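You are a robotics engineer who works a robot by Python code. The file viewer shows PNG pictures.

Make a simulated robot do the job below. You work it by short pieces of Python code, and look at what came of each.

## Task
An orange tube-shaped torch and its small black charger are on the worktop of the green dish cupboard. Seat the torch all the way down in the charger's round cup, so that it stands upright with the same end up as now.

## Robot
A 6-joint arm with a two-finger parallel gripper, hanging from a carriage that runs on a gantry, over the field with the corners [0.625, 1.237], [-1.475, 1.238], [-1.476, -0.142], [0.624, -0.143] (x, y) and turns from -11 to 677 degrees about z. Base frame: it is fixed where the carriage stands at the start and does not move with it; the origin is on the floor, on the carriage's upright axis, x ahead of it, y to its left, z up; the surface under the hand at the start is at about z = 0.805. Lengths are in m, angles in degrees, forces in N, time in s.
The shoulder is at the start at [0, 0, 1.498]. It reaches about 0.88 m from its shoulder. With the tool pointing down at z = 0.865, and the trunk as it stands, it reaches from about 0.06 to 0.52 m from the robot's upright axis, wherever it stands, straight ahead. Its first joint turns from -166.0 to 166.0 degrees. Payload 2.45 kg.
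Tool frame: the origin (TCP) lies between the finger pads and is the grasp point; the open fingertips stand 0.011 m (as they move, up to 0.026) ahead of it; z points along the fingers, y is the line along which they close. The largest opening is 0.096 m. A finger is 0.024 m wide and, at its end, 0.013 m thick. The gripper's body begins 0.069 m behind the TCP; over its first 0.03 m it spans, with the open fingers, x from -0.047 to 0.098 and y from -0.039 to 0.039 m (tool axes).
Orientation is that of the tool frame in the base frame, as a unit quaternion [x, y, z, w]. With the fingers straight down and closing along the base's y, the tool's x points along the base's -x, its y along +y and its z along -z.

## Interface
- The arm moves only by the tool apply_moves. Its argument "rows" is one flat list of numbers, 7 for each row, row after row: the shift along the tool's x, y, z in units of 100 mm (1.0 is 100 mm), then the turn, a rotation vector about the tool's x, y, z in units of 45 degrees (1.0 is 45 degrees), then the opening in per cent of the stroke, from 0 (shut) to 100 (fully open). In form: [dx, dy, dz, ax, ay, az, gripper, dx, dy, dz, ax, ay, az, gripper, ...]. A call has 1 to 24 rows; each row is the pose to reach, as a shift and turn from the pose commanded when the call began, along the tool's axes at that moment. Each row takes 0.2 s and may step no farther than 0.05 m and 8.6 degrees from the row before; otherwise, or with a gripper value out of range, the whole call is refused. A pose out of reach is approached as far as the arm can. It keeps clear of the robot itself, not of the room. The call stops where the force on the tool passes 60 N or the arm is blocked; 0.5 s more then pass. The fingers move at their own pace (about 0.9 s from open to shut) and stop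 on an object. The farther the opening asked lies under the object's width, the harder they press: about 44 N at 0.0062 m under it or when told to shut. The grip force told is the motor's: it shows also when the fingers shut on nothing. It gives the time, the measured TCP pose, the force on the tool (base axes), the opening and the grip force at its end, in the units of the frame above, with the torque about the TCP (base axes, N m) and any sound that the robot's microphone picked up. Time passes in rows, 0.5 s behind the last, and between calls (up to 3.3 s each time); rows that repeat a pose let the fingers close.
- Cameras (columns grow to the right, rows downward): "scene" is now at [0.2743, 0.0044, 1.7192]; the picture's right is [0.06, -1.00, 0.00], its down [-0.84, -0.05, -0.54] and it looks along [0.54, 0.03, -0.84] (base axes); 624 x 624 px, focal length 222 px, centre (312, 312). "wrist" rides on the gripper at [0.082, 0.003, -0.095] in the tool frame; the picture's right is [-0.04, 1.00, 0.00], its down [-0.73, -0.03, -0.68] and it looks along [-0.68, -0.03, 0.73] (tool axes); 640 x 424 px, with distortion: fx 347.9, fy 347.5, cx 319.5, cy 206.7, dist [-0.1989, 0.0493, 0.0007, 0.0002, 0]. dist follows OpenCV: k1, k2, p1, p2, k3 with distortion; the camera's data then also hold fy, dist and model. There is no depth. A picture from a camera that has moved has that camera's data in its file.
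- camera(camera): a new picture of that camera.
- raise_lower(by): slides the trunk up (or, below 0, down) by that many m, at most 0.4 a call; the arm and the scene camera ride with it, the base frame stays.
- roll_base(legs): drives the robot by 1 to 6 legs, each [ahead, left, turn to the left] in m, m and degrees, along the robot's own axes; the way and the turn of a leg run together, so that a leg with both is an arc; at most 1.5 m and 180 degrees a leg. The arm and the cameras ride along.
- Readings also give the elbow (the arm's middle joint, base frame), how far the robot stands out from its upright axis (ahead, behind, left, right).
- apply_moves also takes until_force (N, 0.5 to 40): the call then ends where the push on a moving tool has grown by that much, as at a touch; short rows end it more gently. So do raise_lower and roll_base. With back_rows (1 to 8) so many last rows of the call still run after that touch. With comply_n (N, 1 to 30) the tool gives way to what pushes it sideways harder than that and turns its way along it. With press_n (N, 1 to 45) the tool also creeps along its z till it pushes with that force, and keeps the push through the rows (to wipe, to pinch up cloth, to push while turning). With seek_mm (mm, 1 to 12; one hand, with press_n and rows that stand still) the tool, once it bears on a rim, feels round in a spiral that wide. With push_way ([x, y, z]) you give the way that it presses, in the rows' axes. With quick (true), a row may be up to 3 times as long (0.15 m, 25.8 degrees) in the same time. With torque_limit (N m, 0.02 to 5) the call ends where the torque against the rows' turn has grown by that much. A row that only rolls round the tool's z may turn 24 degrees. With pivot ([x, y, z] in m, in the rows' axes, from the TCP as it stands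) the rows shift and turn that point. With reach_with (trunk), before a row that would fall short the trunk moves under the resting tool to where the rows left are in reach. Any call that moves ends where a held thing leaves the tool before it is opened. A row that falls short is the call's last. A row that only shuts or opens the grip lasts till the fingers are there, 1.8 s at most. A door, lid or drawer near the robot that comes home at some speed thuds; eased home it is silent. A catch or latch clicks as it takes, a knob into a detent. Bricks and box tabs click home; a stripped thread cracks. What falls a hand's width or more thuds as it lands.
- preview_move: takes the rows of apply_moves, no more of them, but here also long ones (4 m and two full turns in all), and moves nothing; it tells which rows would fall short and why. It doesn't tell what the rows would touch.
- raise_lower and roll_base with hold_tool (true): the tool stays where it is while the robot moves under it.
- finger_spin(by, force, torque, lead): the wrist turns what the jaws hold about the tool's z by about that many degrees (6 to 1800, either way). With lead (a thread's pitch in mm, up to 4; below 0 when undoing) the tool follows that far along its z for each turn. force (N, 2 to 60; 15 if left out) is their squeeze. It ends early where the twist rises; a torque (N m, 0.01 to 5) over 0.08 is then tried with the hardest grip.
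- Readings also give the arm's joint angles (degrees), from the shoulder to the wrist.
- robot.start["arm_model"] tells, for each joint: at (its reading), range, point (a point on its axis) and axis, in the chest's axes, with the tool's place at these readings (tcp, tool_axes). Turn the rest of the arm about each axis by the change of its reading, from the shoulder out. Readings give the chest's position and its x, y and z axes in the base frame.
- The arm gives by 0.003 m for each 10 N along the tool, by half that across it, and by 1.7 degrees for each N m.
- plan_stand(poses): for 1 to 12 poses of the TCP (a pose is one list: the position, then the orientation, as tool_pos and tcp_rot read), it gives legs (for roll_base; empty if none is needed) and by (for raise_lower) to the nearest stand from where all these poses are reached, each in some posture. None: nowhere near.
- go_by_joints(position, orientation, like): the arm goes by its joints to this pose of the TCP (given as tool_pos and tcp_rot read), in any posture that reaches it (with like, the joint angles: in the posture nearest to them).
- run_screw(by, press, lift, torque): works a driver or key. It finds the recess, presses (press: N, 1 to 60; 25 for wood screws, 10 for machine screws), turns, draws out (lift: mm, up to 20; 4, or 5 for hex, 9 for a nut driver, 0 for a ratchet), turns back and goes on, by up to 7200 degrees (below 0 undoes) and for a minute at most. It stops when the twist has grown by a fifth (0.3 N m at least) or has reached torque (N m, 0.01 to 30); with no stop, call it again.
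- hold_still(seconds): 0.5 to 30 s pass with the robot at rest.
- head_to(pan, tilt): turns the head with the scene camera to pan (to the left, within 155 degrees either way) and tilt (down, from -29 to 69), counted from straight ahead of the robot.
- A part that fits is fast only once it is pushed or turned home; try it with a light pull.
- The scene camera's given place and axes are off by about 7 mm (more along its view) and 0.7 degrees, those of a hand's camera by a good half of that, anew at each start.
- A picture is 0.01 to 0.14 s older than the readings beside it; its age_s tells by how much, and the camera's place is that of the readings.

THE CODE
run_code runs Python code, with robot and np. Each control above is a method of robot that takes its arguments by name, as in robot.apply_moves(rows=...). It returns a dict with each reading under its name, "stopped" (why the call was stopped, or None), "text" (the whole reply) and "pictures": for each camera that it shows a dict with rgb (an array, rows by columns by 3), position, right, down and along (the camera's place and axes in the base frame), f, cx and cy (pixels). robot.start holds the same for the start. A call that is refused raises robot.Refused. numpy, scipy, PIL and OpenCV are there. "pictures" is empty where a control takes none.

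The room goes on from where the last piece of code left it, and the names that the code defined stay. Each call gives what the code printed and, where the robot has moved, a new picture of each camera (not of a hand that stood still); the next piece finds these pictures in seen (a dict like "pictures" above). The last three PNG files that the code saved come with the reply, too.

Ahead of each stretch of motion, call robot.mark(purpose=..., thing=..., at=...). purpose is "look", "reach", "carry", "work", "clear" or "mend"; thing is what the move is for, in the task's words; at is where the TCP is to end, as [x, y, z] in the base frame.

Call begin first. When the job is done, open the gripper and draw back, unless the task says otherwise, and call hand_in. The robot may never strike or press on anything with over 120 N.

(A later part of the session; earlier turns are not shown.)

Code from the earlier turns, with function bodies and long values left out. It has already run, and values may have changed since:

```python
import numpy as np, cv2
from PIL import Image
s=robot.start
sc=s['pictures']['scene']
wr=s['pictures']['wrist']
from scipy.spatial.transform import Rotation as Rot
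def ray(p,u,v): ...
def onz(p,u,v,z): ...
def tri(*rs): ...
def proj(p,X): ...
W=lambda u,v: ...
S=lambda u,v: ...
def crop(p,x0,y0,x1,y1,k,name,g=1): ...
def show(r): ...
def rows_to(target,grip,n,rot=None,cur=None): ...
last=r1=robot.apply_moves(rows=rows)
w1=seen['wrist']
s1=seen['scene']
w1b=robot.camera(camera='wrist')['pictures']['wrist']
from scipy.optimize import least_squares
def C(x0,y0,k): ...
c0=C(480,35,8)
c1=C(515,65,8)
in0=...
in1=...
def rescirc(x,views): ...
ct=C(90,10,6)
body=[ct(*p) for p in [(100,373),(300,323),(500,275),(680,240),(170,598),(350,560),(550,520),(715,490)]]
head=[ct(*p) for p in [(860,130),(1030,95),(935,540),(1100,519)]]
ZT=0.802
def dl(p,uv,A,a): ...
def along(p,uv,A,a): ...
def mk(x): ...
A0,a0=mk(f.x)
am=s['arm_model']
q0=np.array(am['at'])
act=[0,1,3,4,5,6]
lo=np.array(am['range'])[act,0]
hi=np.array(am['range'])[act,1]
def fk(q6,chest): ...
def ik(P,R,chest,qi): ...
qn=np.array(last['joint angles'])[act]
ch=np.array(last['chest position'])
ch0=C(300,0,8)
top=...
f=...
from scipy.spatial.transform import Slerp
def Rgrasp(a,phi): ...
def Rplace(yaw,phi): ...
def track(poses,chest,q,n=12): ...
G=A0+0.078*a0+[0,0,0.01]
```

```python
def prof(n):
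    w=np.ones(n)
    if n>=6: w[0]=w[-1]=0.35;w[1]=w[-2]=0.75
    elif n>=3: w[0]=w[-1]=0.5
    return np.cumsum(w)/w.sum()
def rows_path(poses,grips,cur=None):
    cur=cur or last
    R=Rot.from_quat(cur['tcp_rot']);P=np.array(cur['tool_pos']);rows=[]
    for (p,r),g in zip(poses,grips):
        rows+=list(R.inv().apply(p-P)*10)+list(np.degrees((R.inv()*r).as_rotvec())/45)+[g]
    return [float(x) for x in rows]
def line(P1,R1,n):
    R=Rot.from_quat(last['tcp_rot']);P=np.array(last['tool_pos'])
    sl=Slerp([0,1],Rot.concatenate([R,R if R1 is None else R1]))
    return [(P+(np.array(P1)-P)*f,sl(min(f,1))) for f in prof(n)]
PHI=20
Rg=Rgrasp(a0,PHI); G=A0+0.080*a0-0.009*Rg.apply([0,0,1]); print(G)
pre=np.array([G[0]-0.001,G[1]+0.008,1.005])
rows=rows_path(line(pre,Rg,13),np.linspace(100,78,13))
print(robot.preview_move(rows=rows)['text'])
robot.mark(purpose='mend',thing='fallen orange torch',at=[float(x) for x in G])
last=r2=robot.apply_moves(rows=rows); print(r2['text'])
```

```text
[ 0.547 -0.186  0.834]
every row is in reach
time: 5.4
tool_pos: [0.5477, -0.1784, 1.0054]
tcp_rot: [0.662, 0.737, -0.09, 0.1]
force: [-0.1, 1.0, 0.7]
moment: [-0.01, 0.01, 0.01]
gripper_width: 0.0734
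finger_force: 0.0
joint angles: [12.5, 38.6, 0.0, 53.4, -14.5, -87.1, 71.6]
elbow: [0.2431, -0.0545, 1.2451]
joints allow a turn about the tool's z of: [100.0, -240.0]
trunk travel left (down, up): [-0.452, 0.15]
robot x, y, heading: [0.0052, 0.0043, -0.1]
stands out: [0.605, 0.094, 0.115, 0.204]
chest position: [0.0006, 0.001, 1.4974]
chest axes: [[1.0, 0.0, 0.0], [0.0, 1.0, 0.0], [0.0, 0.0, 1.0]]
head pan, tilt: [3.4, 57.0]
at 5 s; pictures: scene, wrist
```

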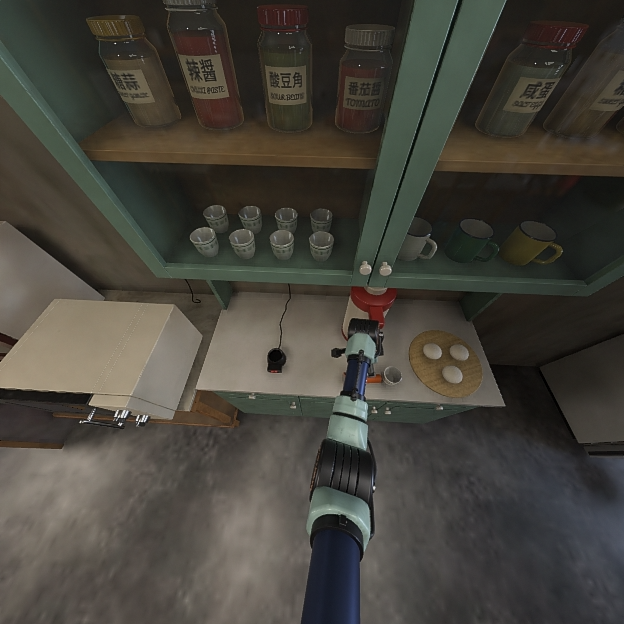

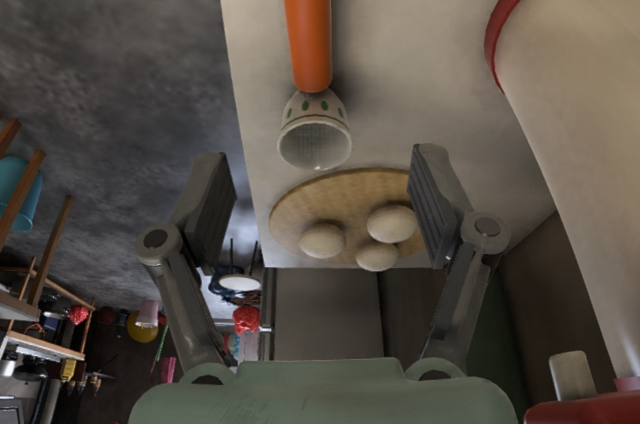

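```python
w2=seen['wrist']
def ring(c,a,r,n=48):
    u=np.cross(a,[0.3,0.5,0.1]);u/=np.linalg.norm(u);v=np.cross(a,u);t=np.linspace(0,2*np.pi,n)
    return c+r*(np.outer(np.cos(t),u)+np.outer(np.sin(t),v))
def overlay(p,rings,box,k,name,g=1):
    x0,y0,x1,y1=box;im=p['rgb'][y0:y1,x0:x1];im=(255*(im/255.)**g).astype(np.uint8)
    im=np.array(Image.fromarray(im).resize(((x1-x0)*k,(y1-y0)*k),Image.BICUBIC))
    for i,r in enumerate(rings):
        for u,v in (proj(p,r)-[x0,y0]+.5)*k-.5:
            if abs(u)<1e4 and abs(v)<1e4: cv2.circle(im,(int(round(u)),int(round(v))),1,[(0,255,0),(0,255,255),(255,255,0),(255,0,255)][i%4],-1)
    Image.fromarray(im).save(name)
overlay(w2,[ring(A0+t*a0,a0,0.0168) for t in (0,0.05,0.08,0.099)],(230,0,400,180),6,'a.png')
print('teacup',tri(ray(w2,314.5,143),ray(w1,*W(119,306))))
print('spout nozzle',tri(ray(w2,567,354),ray(wr,*W(526,740))))
```

```text
teacup (array([ 0.553, -0.295,  0.873]), [0.001, 0.001])
spout nozzle (array([ 0.644, -0.193,  1.063]), [0.0011, 0.0011])
at 5 s; pictures: a.png
```

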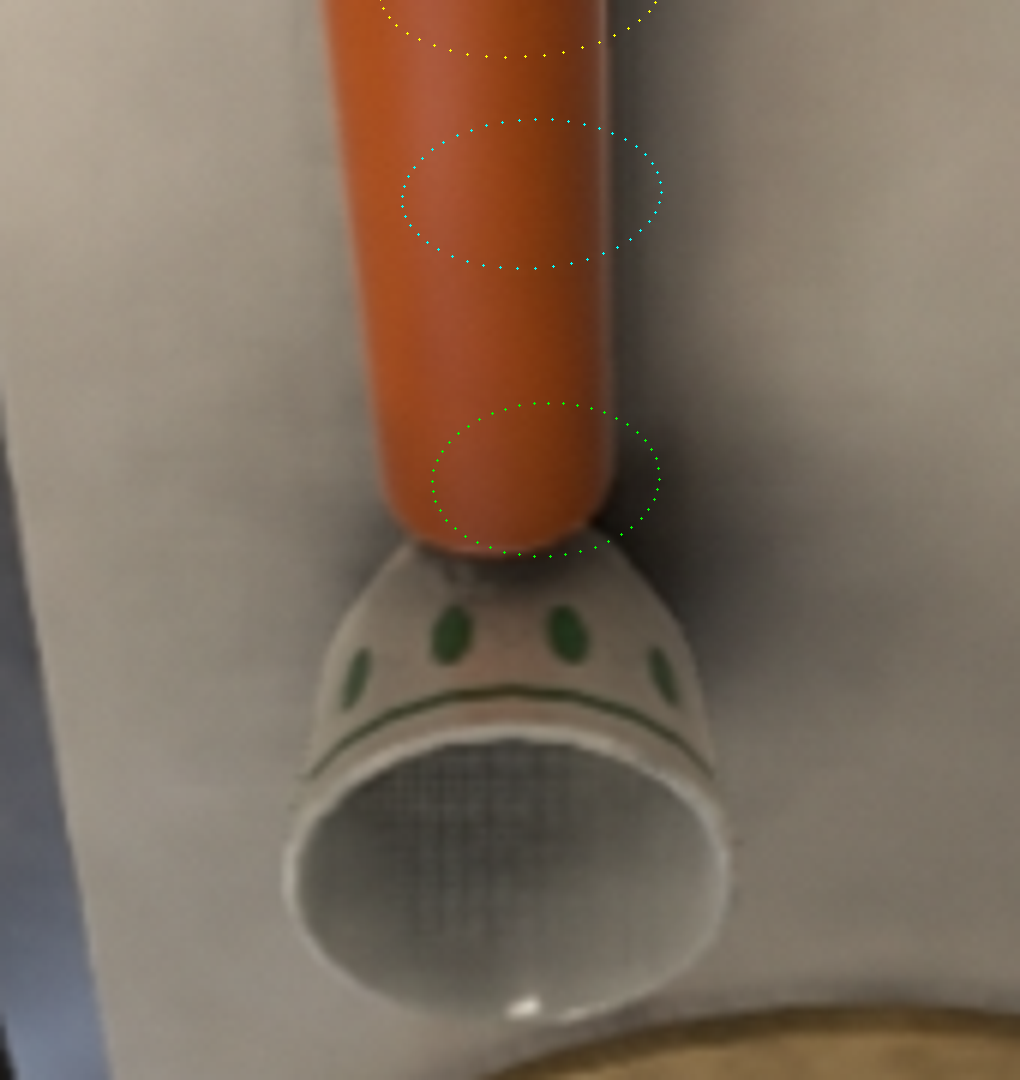

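```python
s2=seen['scene']
w2b=robot.camera(camera='wrist')['pictures']['wrist']
def omask(p):
    im=p['rgb'].astype(float);return np.clip(((im[...,0]-im[...,1])/(im[...,0]+1)-0.15)/0.3,0,1)
for p in (s1,s2):
    m=omask(p)[368:392,370:376];print((m.sum(1)*np.arange(368,392)).sum()/m.sum())
for p in (w2,w2b):
    m=omask(p)[10:70,270:350];print((m.sum(0)*np.arange(270,350)).sum()/m.sum())
Image.fromarray(np.hstack([p['rgb'][355:405,345:415] for p in (sc,s1,s2)])).resize((210*8,400),Image.BICUBIC).save('a.png')
```

```text
378.18820163915336
379.590308344972
309.2375449570835
309.25482966978444
at 5 s; pictures: a.png
```

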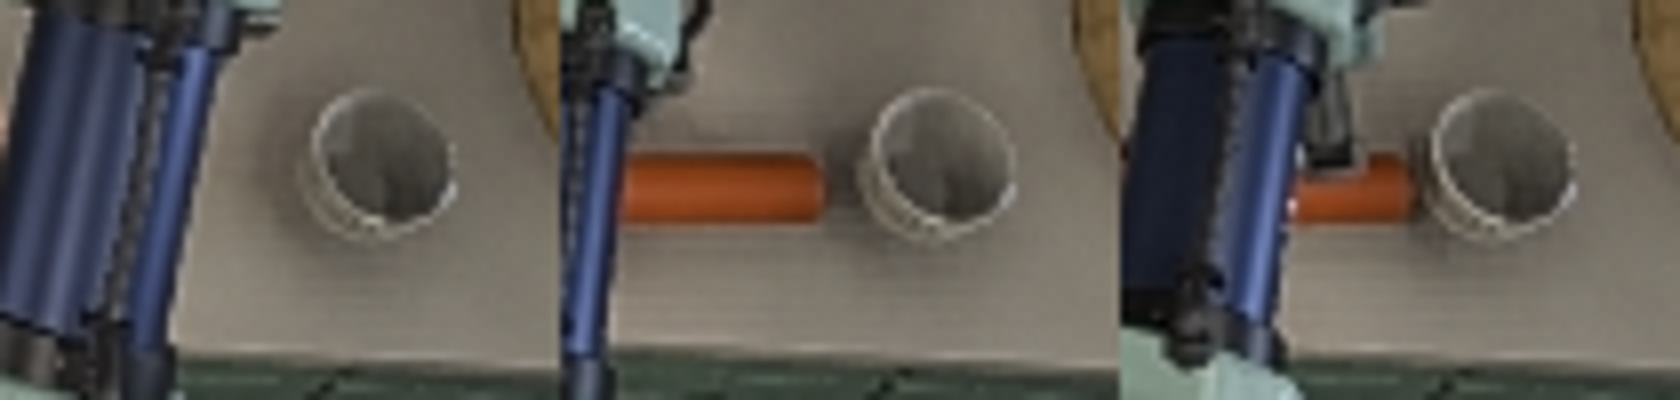

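```python
robot.mark(purpose='reach',thing='fallen orange torch',at=[float(x) for x in G])
last=r3=robot.raise_lower(by=-0.14); print(r3['text'])
```

```text
time: 7.7
tool_pos: [0.5466, -0.1764, 0.8644]
tcp_rot: [0.662, 0.737, -0.09, 0.1]
force: [0.5, 0.6, -0.9]
moment: [-0.01, -0.01, -0.06]
gripper_width: 0.0734
finger_force: 0.0
joint angles: [12.5, 38.5, 0.0, 53.6, -14.5, -87.2, 71.5]
elbow: [0.243, -0.055, 1.1032]
trunk travel left (down, up): [-0.312, 0.29]
robot x, y, heading: [0.0052, 0.0043, -0.1]
stands out: [0.605, 0.094, 0.115, 0.204]
chest position: [0.001, 0.0003, 1.3583]
chest axes: [[1.0, 0.0, 0.0], [0.0, 1.0, 0.0], [0.0, 0.0, 1.0]]
head pan, tilt: [3.4, 57.0]
at 8 s; pictures: scene, wrist
```

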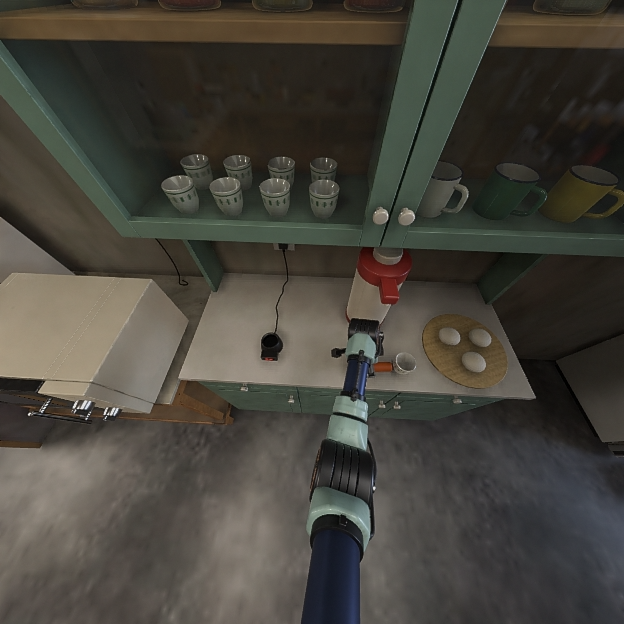

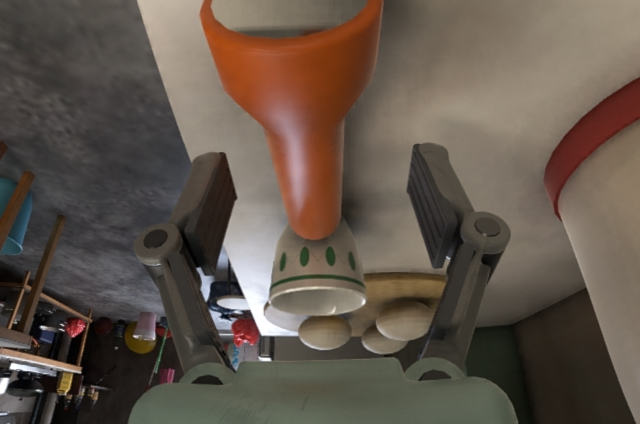

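```python
w3=seen['wrist']; s3=seen['scene']
np.set_printoptions(precision=4)
overlay(w3,[ring(A0+t*a0,a0,r) for t,r in ((0,.0168),(0.099,.0168),(0.124,.0266),(0.151,.0266))],(170,0,450,280),4,'a.png')
def camtool(p,r):
    R=Rot.from_quat(r['tcp_rot']).inv();q=dict(p)
    q['position']=R.apply(p['position']-np.array(r['tool_pos']))
    for k in ('right','down','along'):q[k]=R.apply(p[k])
    return q
for p,r in ((wr,s),(w1,r1),(w2,r2),(w3,r3)):
    q=camtool(p,r);print(q['position'],q['right'],q['along'])
print(proj(q,[[0.012,-0.0367,0.017],[0.012,0.0367,0.017],[-0.012,-0.0367,0.017],[-0.012,0.0367,0.017]]))
```

```text
[ 0.0813  0.0017 -0.0962] [-0.0386  0.9993 -0.0027] [-0.6762 -0.0242  0.7364]
[ 0.0815  0.0022 -0.0945] [-0.0383  0.9993 -0.0014] [-0.6778 -0.025   0.7349]
[ 0.083   0.0032 -0.094 ] [-0.0403  0.9992  0.0005] [-0.6772 -0.0276  0.7354]
[ 0.0797  0.0054 -0.0957] [-0.0389  0.9992  0.0002] [-0.6759 -0.0264  0.7365]
[[216.4832 140.8991]
 [409.5753 134.144 ]
 [229.0608 188.9419]
 [402.4988 183.681 ]]
at 8 s; pictures: a.png
```

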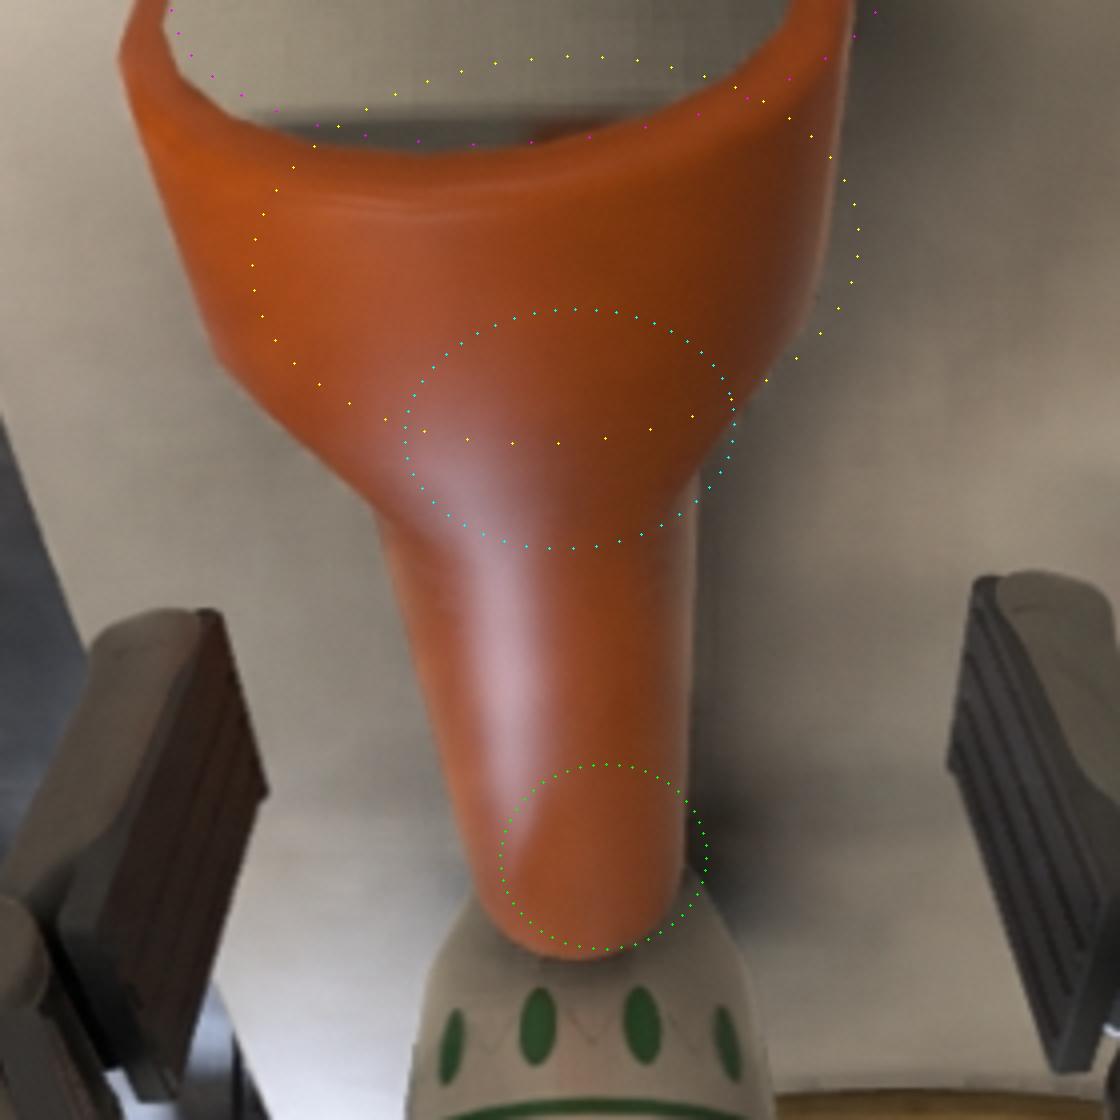

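```python
qs=[camtool(p,r) for p,r in ((wr,s),(w1,r1),(w2,r2),(w3,r3))]
CT={k:v for k,v in wr.items() if k!='rgb'}
for k in ('right','down','along'):
    v=np.mean([q[k] for q in qs],0);CT[k]=v/np.linalg.norm(v)
CT['position']=np.array([0.0816,0.003,-0.095])
c3=C(170,0,4)
print('fingers seen',[c3(*p) for p in ((220,610),(977,578),(269,792),(948,762))])
print(proj(CT,[[0.012,-0.0367,0.017],[0.012,0.0367,0.017],[-0.012,-0.0367,0.017],[-0.012,0.0367,0.017]]))
body3=[c3(*p) for p in [(380,540),(425,700),(470,870),(698,500),(692,680),(686,850)]]
head3=[c3(*p) for p in [(135,110),(175,235),(210,340),(851,30),(836,160),(822,270)]]
def mk3(x):
    return np.array([0,x[0],x[1]]),np.array([np.cos(x[2])*np.cos(x[3]),np.sin(x[3]),-np.sin(x[2])*np.cos(x[3])])
f=least_squares(lambda x:[dl(CT,p,*mk3(x))-0.0168 for p in body3]+[dl(CT,p,*mk3(x))-0.0266 for p in head3],[0,0.04,0.35,0])
B,b=mk3(f.x);print(B,np.degrees(f.x[2:]),f.fun)
R3=Rot.from_quat(r3['tcp_rot']);P3=np.array([0.5472,-0.1778,0.865])
Bw=P3+R3.apply(B);bw=R3.apply(b);print(Bw,bw,a0)
print('axis at y=-0.1887',Bw+bw*(-0.1887-Bw[1])/bw[1],A0+0.08*a0)
```

```text
fingers seen [(224.625, 152.125), (413.875, 144.125), (236.875, 197.625), (406.625, 190.125)]
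[[222.958  145.516 ]
 [415.3899 138.9986]
 [234.9623 192.9867]
 [407.7047 187.7305]]
[ 0.     -0.0061  0.0376] [19.6661  0.0336] [ 0.0002 -0.0001 -0.     -0.0001 -0.      0.0001 -0.0001 -0.      0.0001  0.0001  0.     -0.0001]
[ 0.5422 -0.1884  0.8287] [-0.106   0.9917  0.0732] [-0.1076  0.9911  0.0783]
axis at y=-0.1887 [ 0.5422 -0.1887  0.8287] [ 0.5477 -0.1887  0.8251]
at 8 s; pictures: none, as the robot has not moved
```

```python
d=np.array([0,-0.006,0.0285])
robot.mark(purpose='reach',thing='fallen orange torch',at=[float(x) for x in P3+R3.apply(d)])
rows=[]
for f_,g in ((0.3,76),(0.75,66),(1,56),(1,0),(1,0)):
    rows+=[*(d*f_*10),0,0,0,g]
last=r4=robot.apply_moves(rows=[float(x) for x in rows]); print(r4['text'])
```

```text
time: 9.4
tool_pos: [0.5428, -0.1858, 0.8382]
tcp_rot: [0.662, 0.738, -0.09, 0.098]
force: [-0.1, 1.8, -0.3]
mean force: [0.25, -0.18, -0.31]
moment: [-0.02, -0.06, -0.01]
gripper_width: 0.0333
finger_force: 43.4
joint angles: [13.4, 38.7, 0.0, 48.1, -14.6, -81.8, 71.8]
elbow: [0.2404, -0.0579, 1.1042]
joints allow a turn about the tool's z of: [100.0, -240.0]
trunk travel left (down, up): [-0.312, 0.29]
robot x, y, heading: [0.0052, 0.0043, -0.1]
stands out: [0.583, 0.094, 0.115, 0.212]
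chest position: [0.001, 0.0003, 1.3583]
chest axes: [[1.0, 0.0, 0.0], [0.0, 1.0, 0.0], [0.0, 0.0, 1.0]]
head pan, tilt: [3.4, 57.0]
at 9 s; pictures: scene, wrist
```

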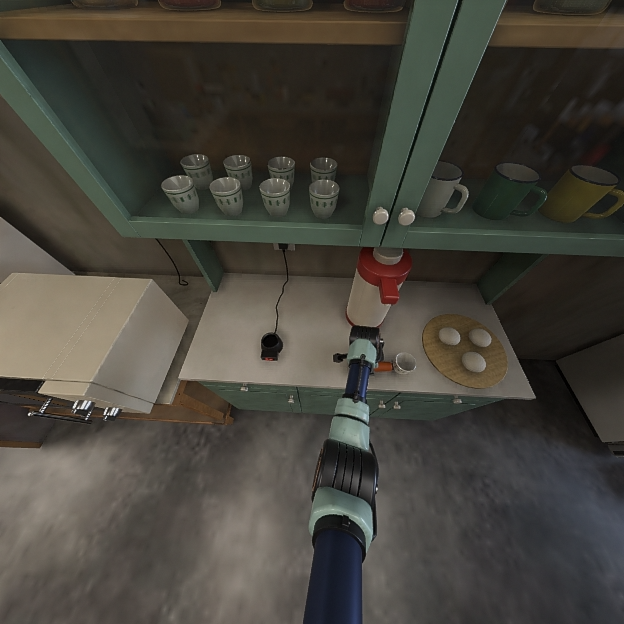

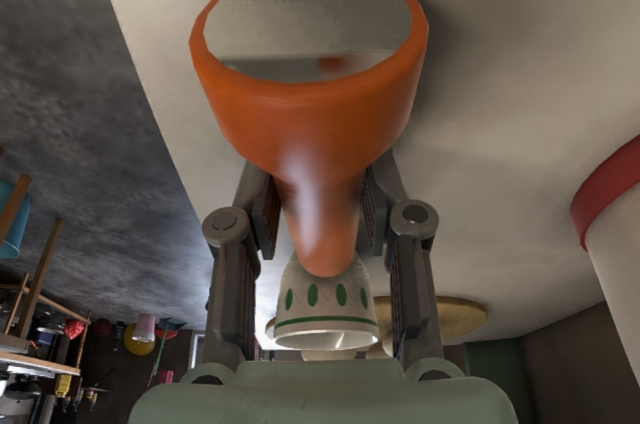

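```python
w4=seen['wrist']
def edges(p,rows_,xc=320):
    m=omask(p);out=[]
    for v in rows_:
        xs=np.where(m[v,170:470]>0.35)[0]+170
        out+=[(xs.min()-.5,v),(xs.max()+.5,v)]
    return out
bt=np.array([np.cos(np.radians(19.7)),0,-np.sin(np.radians(19.7))])
Bt=np.array([0,0,0.0091]);tail=Bt-0.081*bt
q=dict(CT);q['rgb']=w4['rgb']
overlay(q,[ring(tail+t*bt,bt,r) for t,r in ((0,.0168),(0.099,.0168),(0.124,.0266),(0.151,.0266))],(170,0,460,300),4,'a.png')
ch=np.array([0.001,0.0005,1.358])
Rp=Rplace(50,19.7); CUP=np.array([0.610,0.162,0.85])
Pend=CUP+[0,0,0.028]-Rp.apply(tail)
P4=np.array(r4['tool_pos']);R4=Rot.from_quat(r4['tcp_rot'])
sl=Slerp([0,1],Rot.concatenate([R4,Rp]))
c1_=P4+[-0.006,0.07,0.06];c2_=Pend+[-0.06,-0.2,0.03]
N=22;poses=[]
fr=np.r_[np.zeros(4),prof(16),1,1]
for t,f_ in zip(prof(N),fr):
    p=(1-t)**3*P4+3*(1-t)**2*t*c1_+3*(1-t)*t*t*c2_+t**3*Pend
    poses.append((p,sl(min(f_,1))))
qq=np.array(r4['joint angles'])[act]
for p,r in poses:
    qq,e=ik(p,r,ch,qq);pts=fk(qq,ch)[2]
    print('tail',(p+r.apply(tail)).round(3),'wrist',pts[4].round(3),'elb',pts[2].round(2),qq.round(0),round(e,1))
print(ik(Pend-[0,0,0.075],Rp,ch,qq))
rows=rows_path(poses,[0]*N);print(robot.preview_move(rows=rows)['text'])
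```

```text
tail [ 0.551 -0.265  0.826] wrist [ 0.537 -0.124  1.055] elb [ 0.24 -0.06  1.1 ] [ 13.  38.  50. -15. -83.  72.] 0.0
tail [ 0.551 -0.257  0.833] wrist [ 0.536 -0.116  1.062] elb [ 0.24 -0.05  1.1 ] [ 12.  37.  53. -15. -85.  72.] 0.0
tail [ 0.55  -0.246  0.843] wrist [ 0.536 -0.106  1.072] elb [ 0.24 -0.05  1.1 ] [ 11.  37.  56. -15. -88.  73.] 0.0
tail [ 0.55  -0.236  0.853] wrist [ 0.535 -0.095  1.081] elb [ 0.23 -0.04  1.09] [ 10.  36.  59. -15. -91.  73.] 0.0
tail [ 0.549 -0.224  0.86 ] wrist [ 0.534 -0.091  1.093] elb [ 0.23 -0.04  1.09] [ 10.  35.  62. -13. -93.  74.] 0.0
tail [ 0.547 -0.211  0.864] wrist [ 0.531 -0.096  1.106] elb [ 0.23 -0.04  1.09] [ 10.  35.  65.  -8. -96.  75.] 0.0
tail [ 0.545 -0.197  0.865] wrist [ 0.525 -0.107  1.118] elb [ 0.23 -0.05  1.09] [ 12.  35.  68.  -2. -98.  78.] 0.0
tail [ 0.544 -0.18   0.867] wrist [ 0.52  -0.116  1.127] elb [ 0.22 -0.05  1.09] [ 13.  34.  71.   4. -99.  81.] 0.0
tail [ 0.543 -0.163  0.869] wrist [ 0.513 -0.124  1.134] elb [ 0.22 -0.05  1.08] [  14.   33.   73.   10. -100.   84.] 0.0
tail [ 0.544 -0.143  0.871] wrist [ 0.507 -0.13   1.137] elb [ 0.22 -0.06  1.08] [  14.   33.   75.   16. -100.   88.] 0.0
tail [ 0.545 -0.122  0.873] wrist [ 0.499 -0.135  1.138] elb [ 0.21 -0.06  1.08] [  15.   32.   77.   22. -100.   92.] 0.0
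tail [ 0.547 -0.1    0.875] wrist [ 0.492 -0.137  1.136] elb [ 0.2  -0.06  1.07] [ 16.  30.  79.  28. -98.  96.] 0.0
tail [ 0.55  -0.076  0.877] wrist [ 0.485 -0.137  1.131] elb [ 0.2  -0.06  1.07] [ 16.  29.  80.  33. -96.  99.] 0.0
tail [ 0.555 -0.05   0.879] wrist [ 0.479 -0.133  1.123] elb [ 0.19 -0.05  1.06] [ 16.  28.  81.  38. -93. 103.] 0.0
tail [ 0.56  -0.022  0.88 ] wrist [ 0.472 -0.127  1.112] elb [ 0.18 -0.05  1.06] [ 15.  26.  82.  43. -89. 106.] 0.0
tail [0.567 0.007 0.882] wrist [ 0.466 -0.116  1.099] elb [ 0.17 -0.04  1.05] [ 14.  24.  82.  48. -84. 108.] 0.0
tail [0.574 0.037 0.883] wrist [ 0.461 -0.102  1.083] elb [ 0.16 -0.04  1.04] [ 13.  22.  82.  53. -78. 110.] 0.0
tail [0.583 0.069 0.883] wrist [ 0.457 -0.085  1.065] elb [ 0.16 -0.03  1.04] [ 11.  21.  81.  57. -71. 111.] 0.0
tail [0.592 0.101 0.883] wrist [ 0.457 -0.062  1.049] elb [ 0.15 -0.02  1.04] [  8.  20.  79.  61. -65. 111.] 0.0
tail [0.601 0.13  0.882] wrist [ 0.461 -0.036  1.041] elb [ 0.16 -0.01  1.04] [  5.  20.  77.  62. -60. 111.] 0.0
tail [0.607 0.152 0.879] wrist [ 0.467 -0.015  1.038] elb [ 0.16 -0.    1.04] [  2.  21.  76.  62. -57. 112.] 0.0
tail [0.61  0.162 0.878] wrist [ 0.47  -0.004  1.037] elb [ 0.16 -0.    1.04] [  1.  21.  74.  61. -56. 112.] 0.0
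(array([  0.5929,  23.7226,  56.6453,  72.2957, -49.7802,  94.0047]), np.float64(1.660144158145045e-12))
every row is in reach
at 9 s; pictures: scene, wrist, a.png
```

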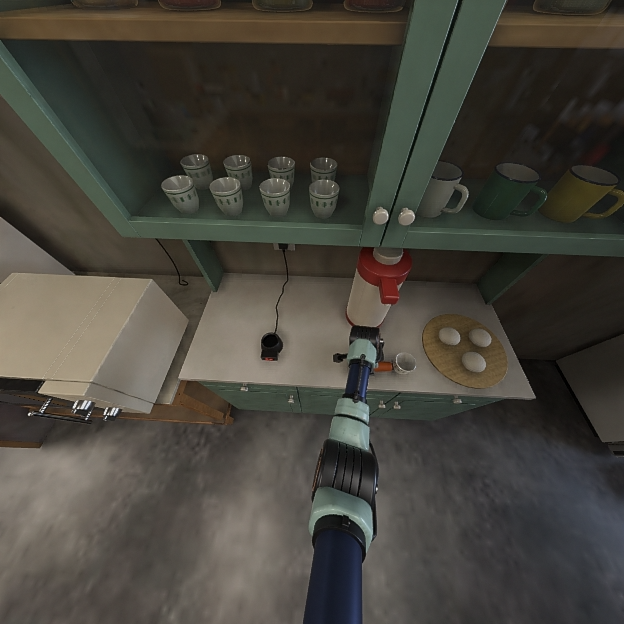

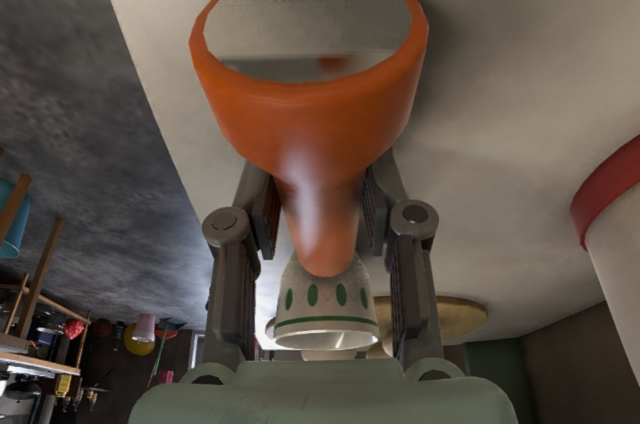

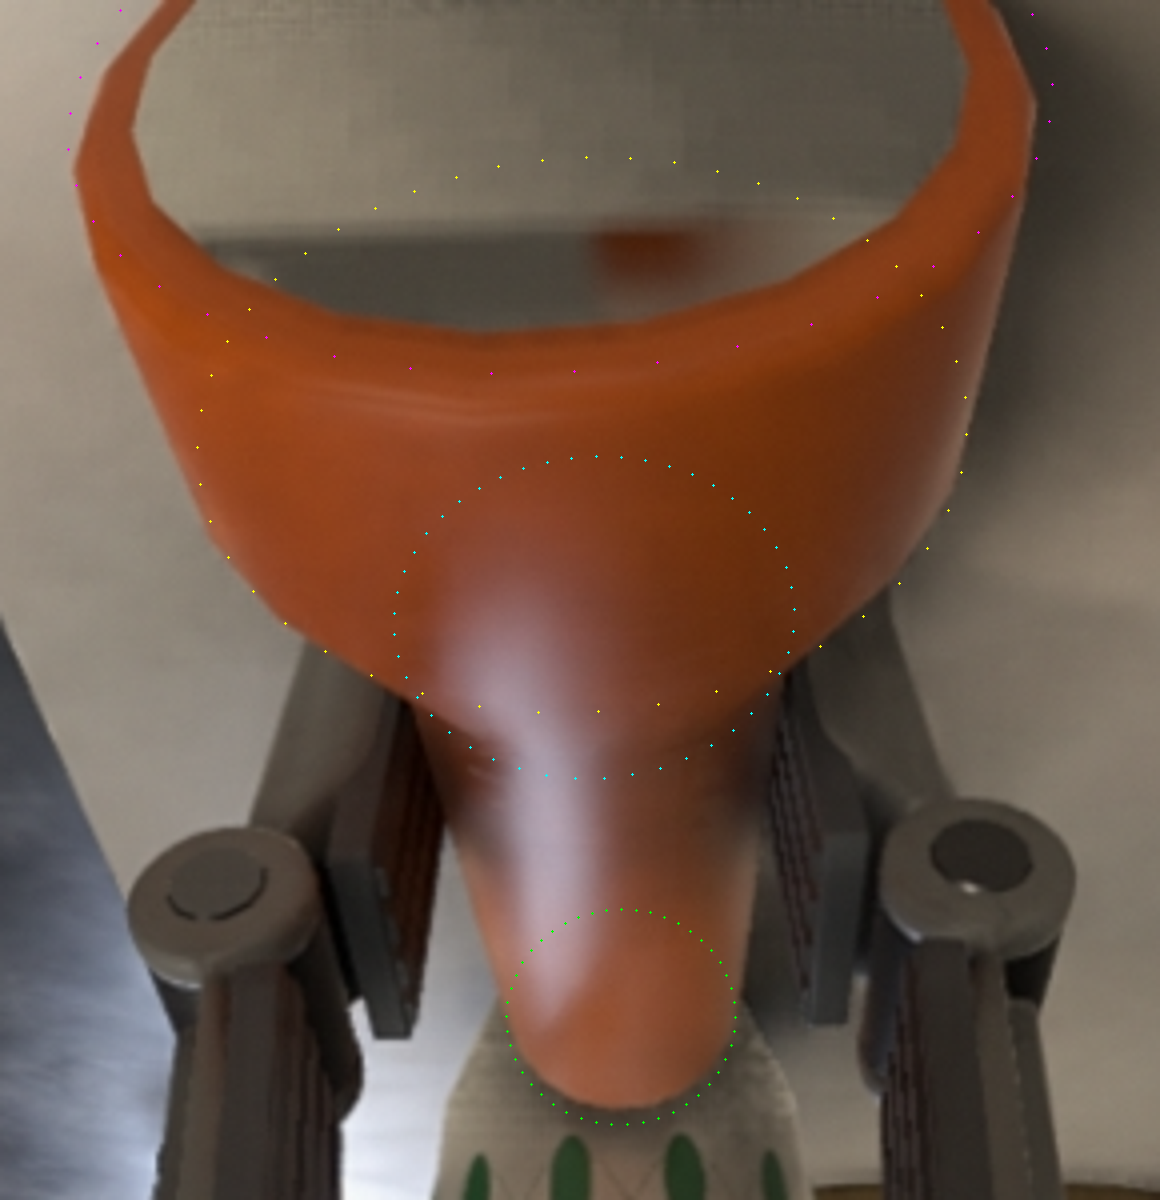

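```python
robot.mark(purpose='carry',thing='orange torch',at=[float(x) for x in Pend])
last=r5=robot.apply_moves(rows=rows); print(r5['text'],Pend)
```

```text
time: 14.2
tool_pos: [0.6023, 0.1548, 0.9601]
tcp_rot: [0.74, 0.347, 0.522, -0.243]
force: [-0.3, -0.1, -0.6]
moment: [0.0, 0.0, 0.0]
gripper_width: 0.0333
finger_force: 43.8
joint angles: [0.5, 21.4, 0.0, 74.2, 61.6, -55.7, 111.4]
elbow: [0.1634, 0.0002, 1.042]
joints allow a turn about the tool's z of: [60.0, -280.0]
trunk travel left (down, up): [-0.312, 0.29]
robot x, y, heading: [0.0052, 0.0043, -0.1]
stands out: [0.643, 0.094, 0.196, 0.11]
chest position: [0.0008, 0.0002, 1.3583]
chest axes: [[1.0, 0.0, -0.0002], [0.0, 1.0, -0.0002], [0.0002, 0.0002, 1.0]]
head pan, tilt: [3.4, 57.0] [0.6045 0.1554 0.9621]
at 14 s; pictures: scene, wrist
```

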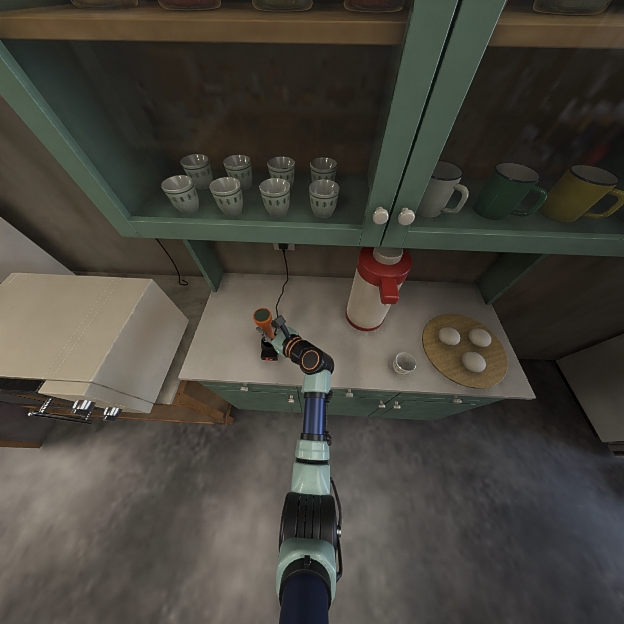

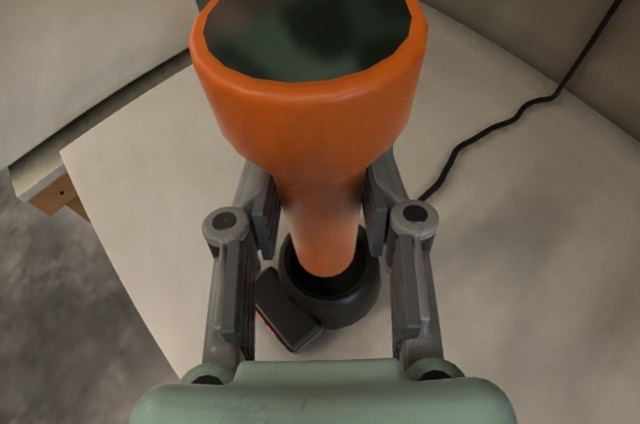

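```python
w5=seen['wrist'];s5=seen['scene']
def camworld(P,R,rgb):
    q=dict(CT);q['rgb']=rgb;q['position']=P+R.apply(CT['position'])
    for k in ('right','down','along'):q[k]=R.apply(CT[k])
    return q
R5=Rot.from_quat(r5['tcp_rot']);Pf,Rf,_=fk(np.array(r5['joint angles'])[act],ch);print(Pf,np.degrees((R5.inv()*Rf).as_rotvec()))
P5=(Pf+np.array(r5['tool_pos'])+Pend)/3
q5=camworld(P5,R5,w5['rgb']);print('tail',P5+R5.apply(tail),'axis',R5.apply(bt))
Z=np.array([0,0,1.])
overlay(q5,[ring(P5+R5.apply(tail),R5.apply(bt),.0168),ring(CUP,Z,0.0259)],(245,205,405,365),7,'a.png',0.5)
```

```text
[0.6044 0.1562 0.9606] [-0.0855  0.0266 -0.0472]
tail [0.6094 0.162  0.8769] axis [-0.0023  0.0013  1.    ]
at 14 s; pictures: a.png
```

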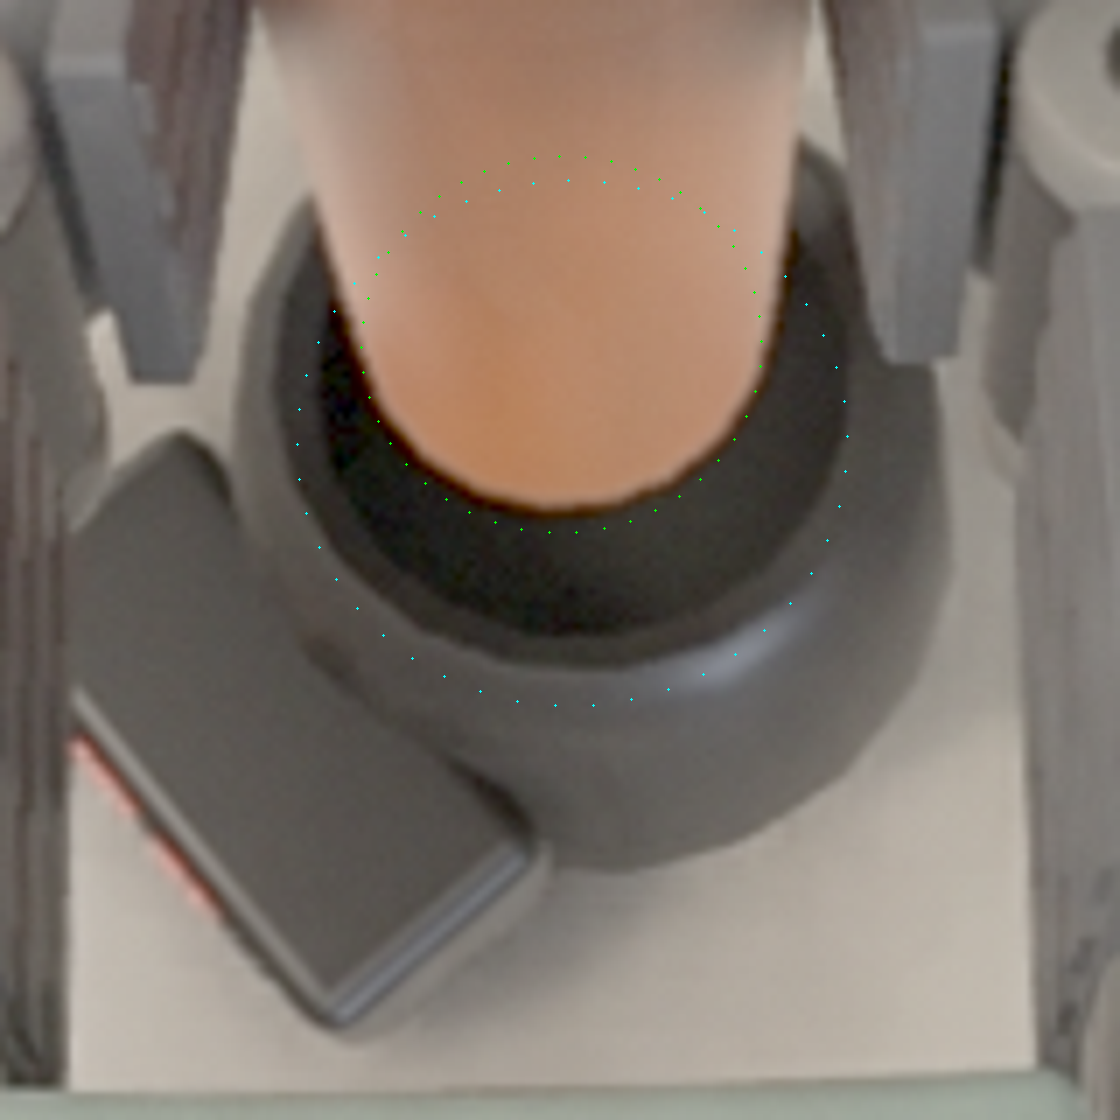

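```python
c5=C(245,205,7)
rim5=[c5(*p) for p in [(283,310),(277,380),(300,495),(370,590),(490,655),(590,668),(700,635),(800,545),(843,420),(845,320)]]
base5=[c5(*p) for p in [(938,400),(950,540),(920,675),(850,768),(740,840),(620,872)]]
for z in (0.845,0.85,0.855,0.86):
    f=least_squares(lambda x:rescirc([x[0],x[1],z,x[2]],[(q5,rim5)]),[0.61,0.16,0.026]);print(z,f.x,np.std(f.fun))
    for p,pts in ((wr,in0),(w1b,in1)):
        f=least_squares(lambda x:rescirc([x[0],x[1],z,x[2]],[(p,pts)]),[0.61,0.16,0.026]);print('     ',f.x)
f=least_squares(lambda x:rescirc([x[0],x[1],0.807,x[2]],[(q5,base5)]),[0.61,0.16,0.036]);print('base',f.x)
tl=[c5(*p) for p in [(372,390),(420,458),(480,495),(560,509),(640,494),(715,447),(757,380)]]
f=least_squares(lambda x:rescirc([x[0],x[1],0.878,x[2]],[(q5,tl)]),[0.61,0.16,0.016]);print('tail',f.x)
```

```text
0.845 [0.6139 0.1679 0.028 ] 0.00037380238849034955
      [0.6153 0.1669 0.0262]
      [0.617  0.1672 0.0263]
0.85 [0.6129 0.1665 0.0274] 0.00036548626833456045
      [0.6128 0.1631 0.0258]
      [0.6136 0.1623 0.0258]
0.855 [0.6118 0.1652 0.0268] 0.000357170148178894
      [0.6103 0.1592 0.0254]
      [0.6103 0.1573 0.0253]
0.86 [0.6107 0.1638 0.0262] 0.0003488540280232907
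      [0.6077 0.1554 0.0251]
      [0.6069 0.1523 0.0247]
base [0.6146 0.1663 0.0413]
tail [0.6109 0.1635 0.0173]
at 14 s; pictures: none, as the robot has not moved
```

```python
def rows_rel(ds,g):
    R=Rot.from_quat(last['tcp_rot']);gs=np.broadcast_to(g,len(ds))
    return [float(x) for d,g_ in zip(ds,gs) for x in [*(R.inv().apply(d)*10),0,0,0,g_]]
ds=[np.array([0.003*min(1,i/3),0.0035*min(1,i/3),-0.005*i]) for i in range(1,16)]
robot.mark(purpose='carry',thing="orange torch into the charger's round cup",at=[float(x) for x in P5+[0.003,0.0035,-0.066]])
last=r6=robot.apply_moves(rows=rows_rel(ds,0),until_force=6); print(r6['text'])
print('tail',np.array(r6['tool_pos'])+Rot.from_quat(r6['tcp_rot']).apply(tail))
```

```text
time: 17.7
tool_pos: [0.6057, 0.1593, 0.8971]
tcp_rot: [0.74, 0.348, 0.522, -0.243]
force: [-0.4, -0.1, 0.3]
moment: [0.02, 0.01, 0.03]
gripper_width: 0.0333
finger_force: 43.5
joint angles: [0.2, 23.7, 0.0, 58.5, 70.8, -50.0, 96.2]
elbow: [0.1742, -0.0012, 1.0534]
joints allow a turn about the tool's z of: [70.0, -260.0]
trunk travel left (down, up): [-0.312, 0.29]
robot x, y, heading: [0.0052, 0.0043, -0.1]
stands out: [0.646, 0.094, 0.199, 0.11]
chest position: [0.001, 0.0003, 1.3582]
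chest axes: [[1.0, 0.0, 0.0], [0.0, 1.0, 0.0], [0.0, 0.0, 1.0]]
head pan, tilt: [3.4, 57.0]
stopped in row 15: the force on the tool changed by as much as was asked; the commanded pose now lies on the row's line, as far along as the tool got
tail [0.6114 0.1657 0.813 ]
at 18 s; pictures: scene, wrist
```

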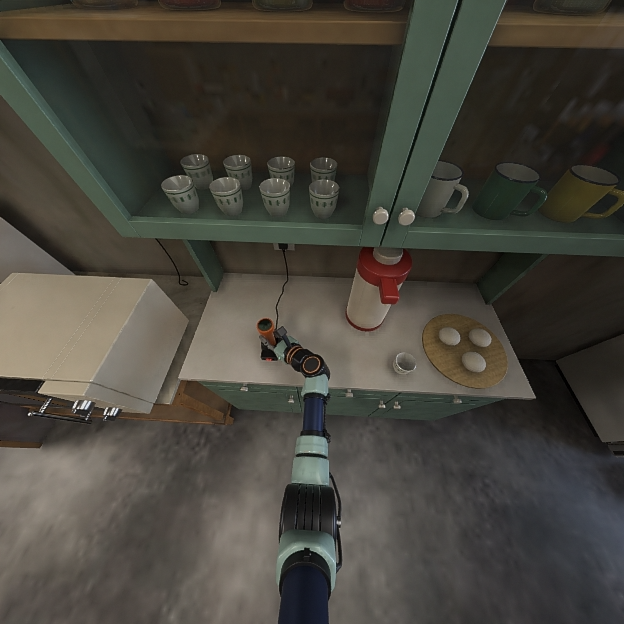

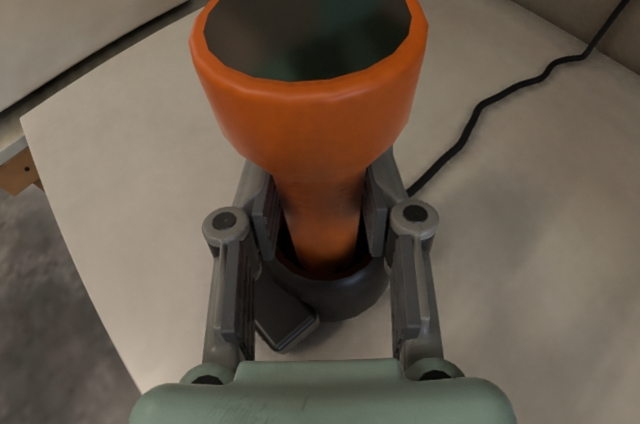

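```python
w6=seen['wrist'];s6=seen['scene']
ims=[w6['rgb']]+[robot.camera(camera='wrist')['pictures']['wrist']['rgb'] for _ in range(3)]
R6=Rot.from_quat(r6['tcp_rot']);Pf,Rf,_=fk(np.array(r6['joint angles'])[act],ch);P6=(Pf+np.array(r6['tool_pos']))/2;print(Pf,P6+R6.apply(tail))
q6=camworld(P6,R6,np.mean(ims,0))
overlay(q6,[ring(P6+R6.apply(tail),R6.apply(bt),.0168),ring(np.array([0.6135,0.167,0.848]),Z,0.0275)],(240,200,410,365),7,'a.png',0.45)
```

```text
[0.607  0.1587 0.8965] [0.6121 0.1654 0.8127]
at 18 s; pictures: a.png
```

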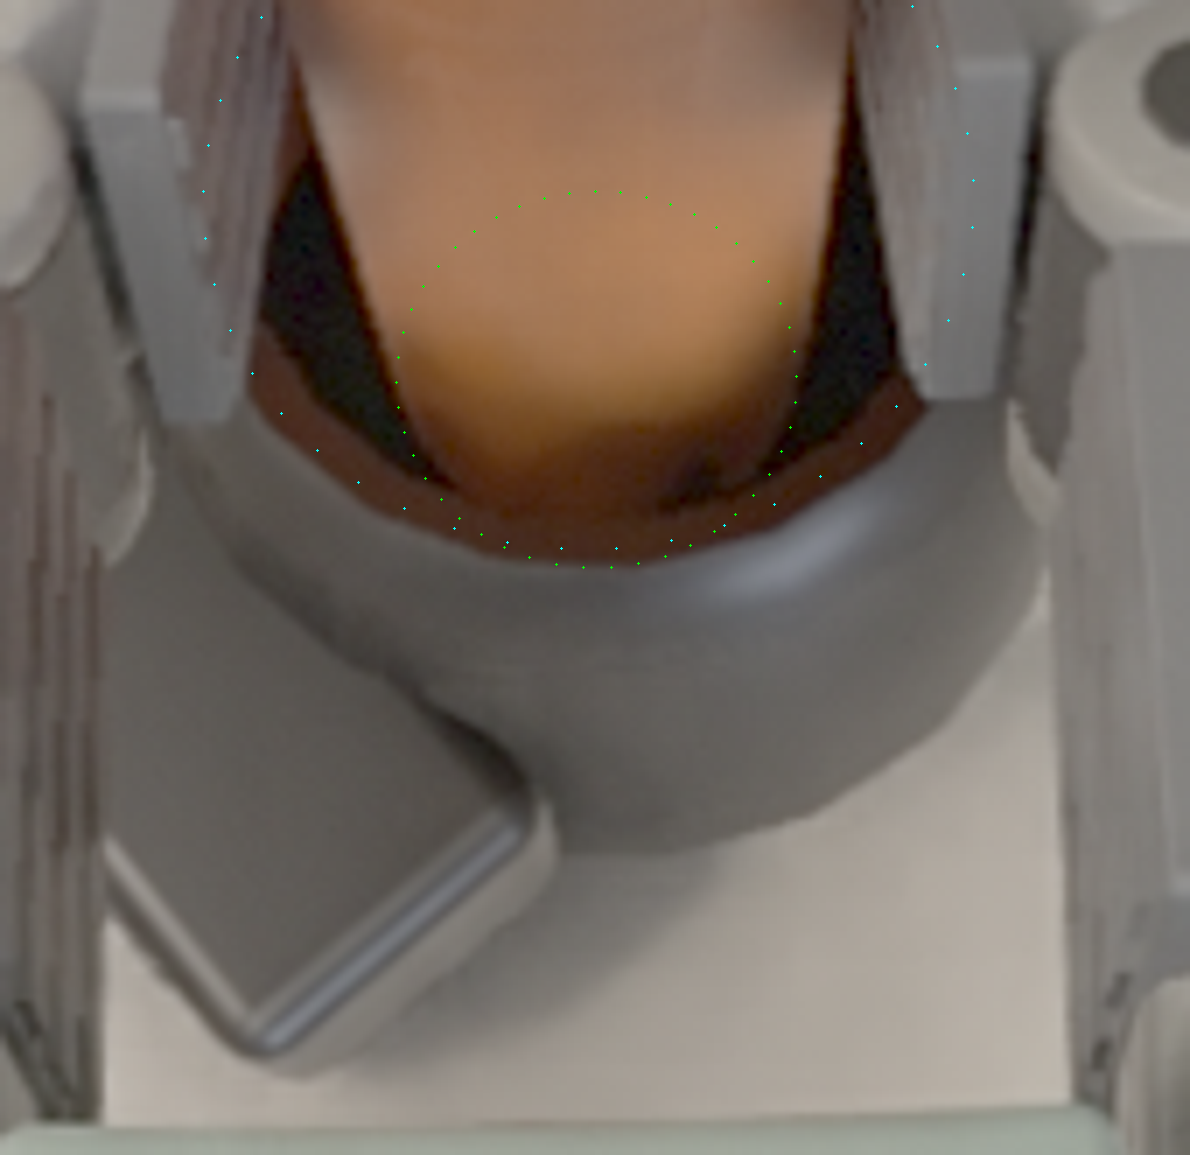

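```python
robot.mark(purpose='work',thing="orange torch, pressed home in the charger's cup",at=[float(x) for x in P6-[0,0,0.001]])
last=r7=robot.apply_moves(rows=rows_rel([np.array([0,0,-z]) for z in (0.0012,0.0024,0.003,0.003)],0),until_force=18); print(r7['text'])
print(fk(np.array(r7['joint angles'])[act],ch)[0])
```

```text
time: 18.7
tool_pos: [0.606, 0.1592, 0.897]
tcp_rot: [0.741, 0.346, 0.522, -0.243]
force: [-0.9, 0.8, 5.6]
moment: [0.02, 0.14, 0.01]
gripper_width: 0.0333
finger_force: 44.2
joint angles: [0.2, 23.8, 0.0, 58.3, 70.8, -50.1, 96.3]
elbow: [0.1742, -0.0012, 1.0534]
joints allow a turn about the tool's z of: [70.0, -260.0]
trunk travel left (down, up): [-0.312, 0.29]
robot x, y, heading: [0.0052, 0.0043, -0.1]
stands out: [0.647, 0.094, 0.199, 0.11]
chest position: [0.0011, 0.0004, 1.3584]
chest axes: [[1.0, 0.0, 0.0002], [0.0, 1.0, 0.0001], [-0.0002, -0.0001, 1.0]]
head pan, tilt: [3.4, 57.0]
[0.607  0.1589 0.896 ]
at 19 s; pictures: scene, wrist
```

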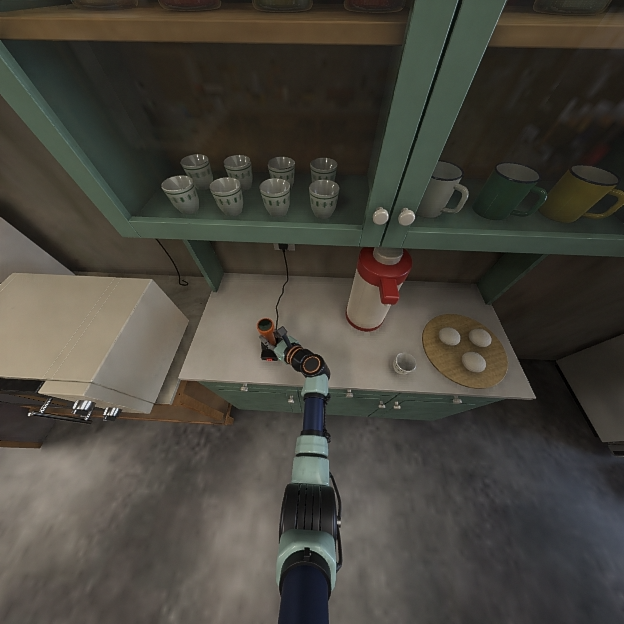

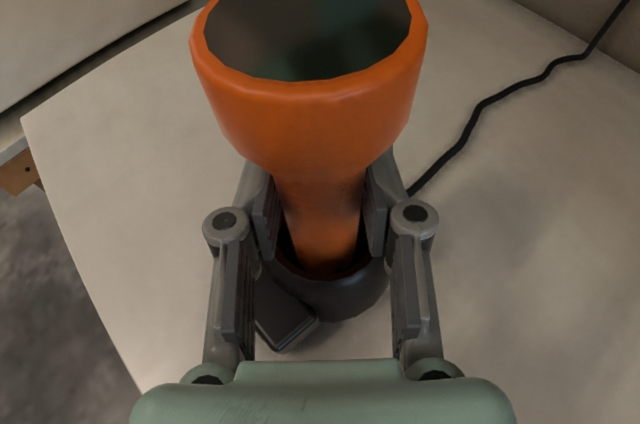

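```python
R7=Rot.from_quat(r7['tcp_rot']);back=-R7.apply([0,0,1]);u=np.array([0,0,0.0012])
ds=[u,u,u]+[u+back*0.13*f_ for f_ in prof(7)]
robot.mark(purpose='clear',thing='orange torch',at=[float(x) for x in np.array(r7['tool_pos'])+ds[-1]])
last=r8=robot.apply_moves(rows=rows_rel(ds,[0,45,80]+[100]*7)); print(r8['text'])
```

```text
time: 21.8
tool_pos: [0.5257, 0.0643, 0.9385]
tcp_rot: [0.74, 0.346, 0.523, -0.243]
force: [-0.1, 1.1, 0.6]
moment: [-0.01, -0.01, -0.01]
gripper_width: 0.0961
finger_force: 0.0
joint angles: [13.6, 10.0, 0.0, 86.3, 65.8, -67.7, 105.6]
elbow: [0.0944, -0.0236, 1.0166]
joints allow a turn about the tool's z of: [60.0, -270.0]
trunk travel left (down, up): [-0.312, 0.29]
robot x, y, heading: [0.0052, 0.0043, -0.1]
stands out: [0.582, 0.094, 0.115, 0.158]
chest position: [0.001, 0.0003, 1.3583]
chest axes: [[1.0, 0.0, 0.0], [0.0, 1.0, 0.0], [0.0, 0.0, 1.0]]
head pan, tilt: [3.4, 57.0]
at 22 s; pictures: scene, wrist
```

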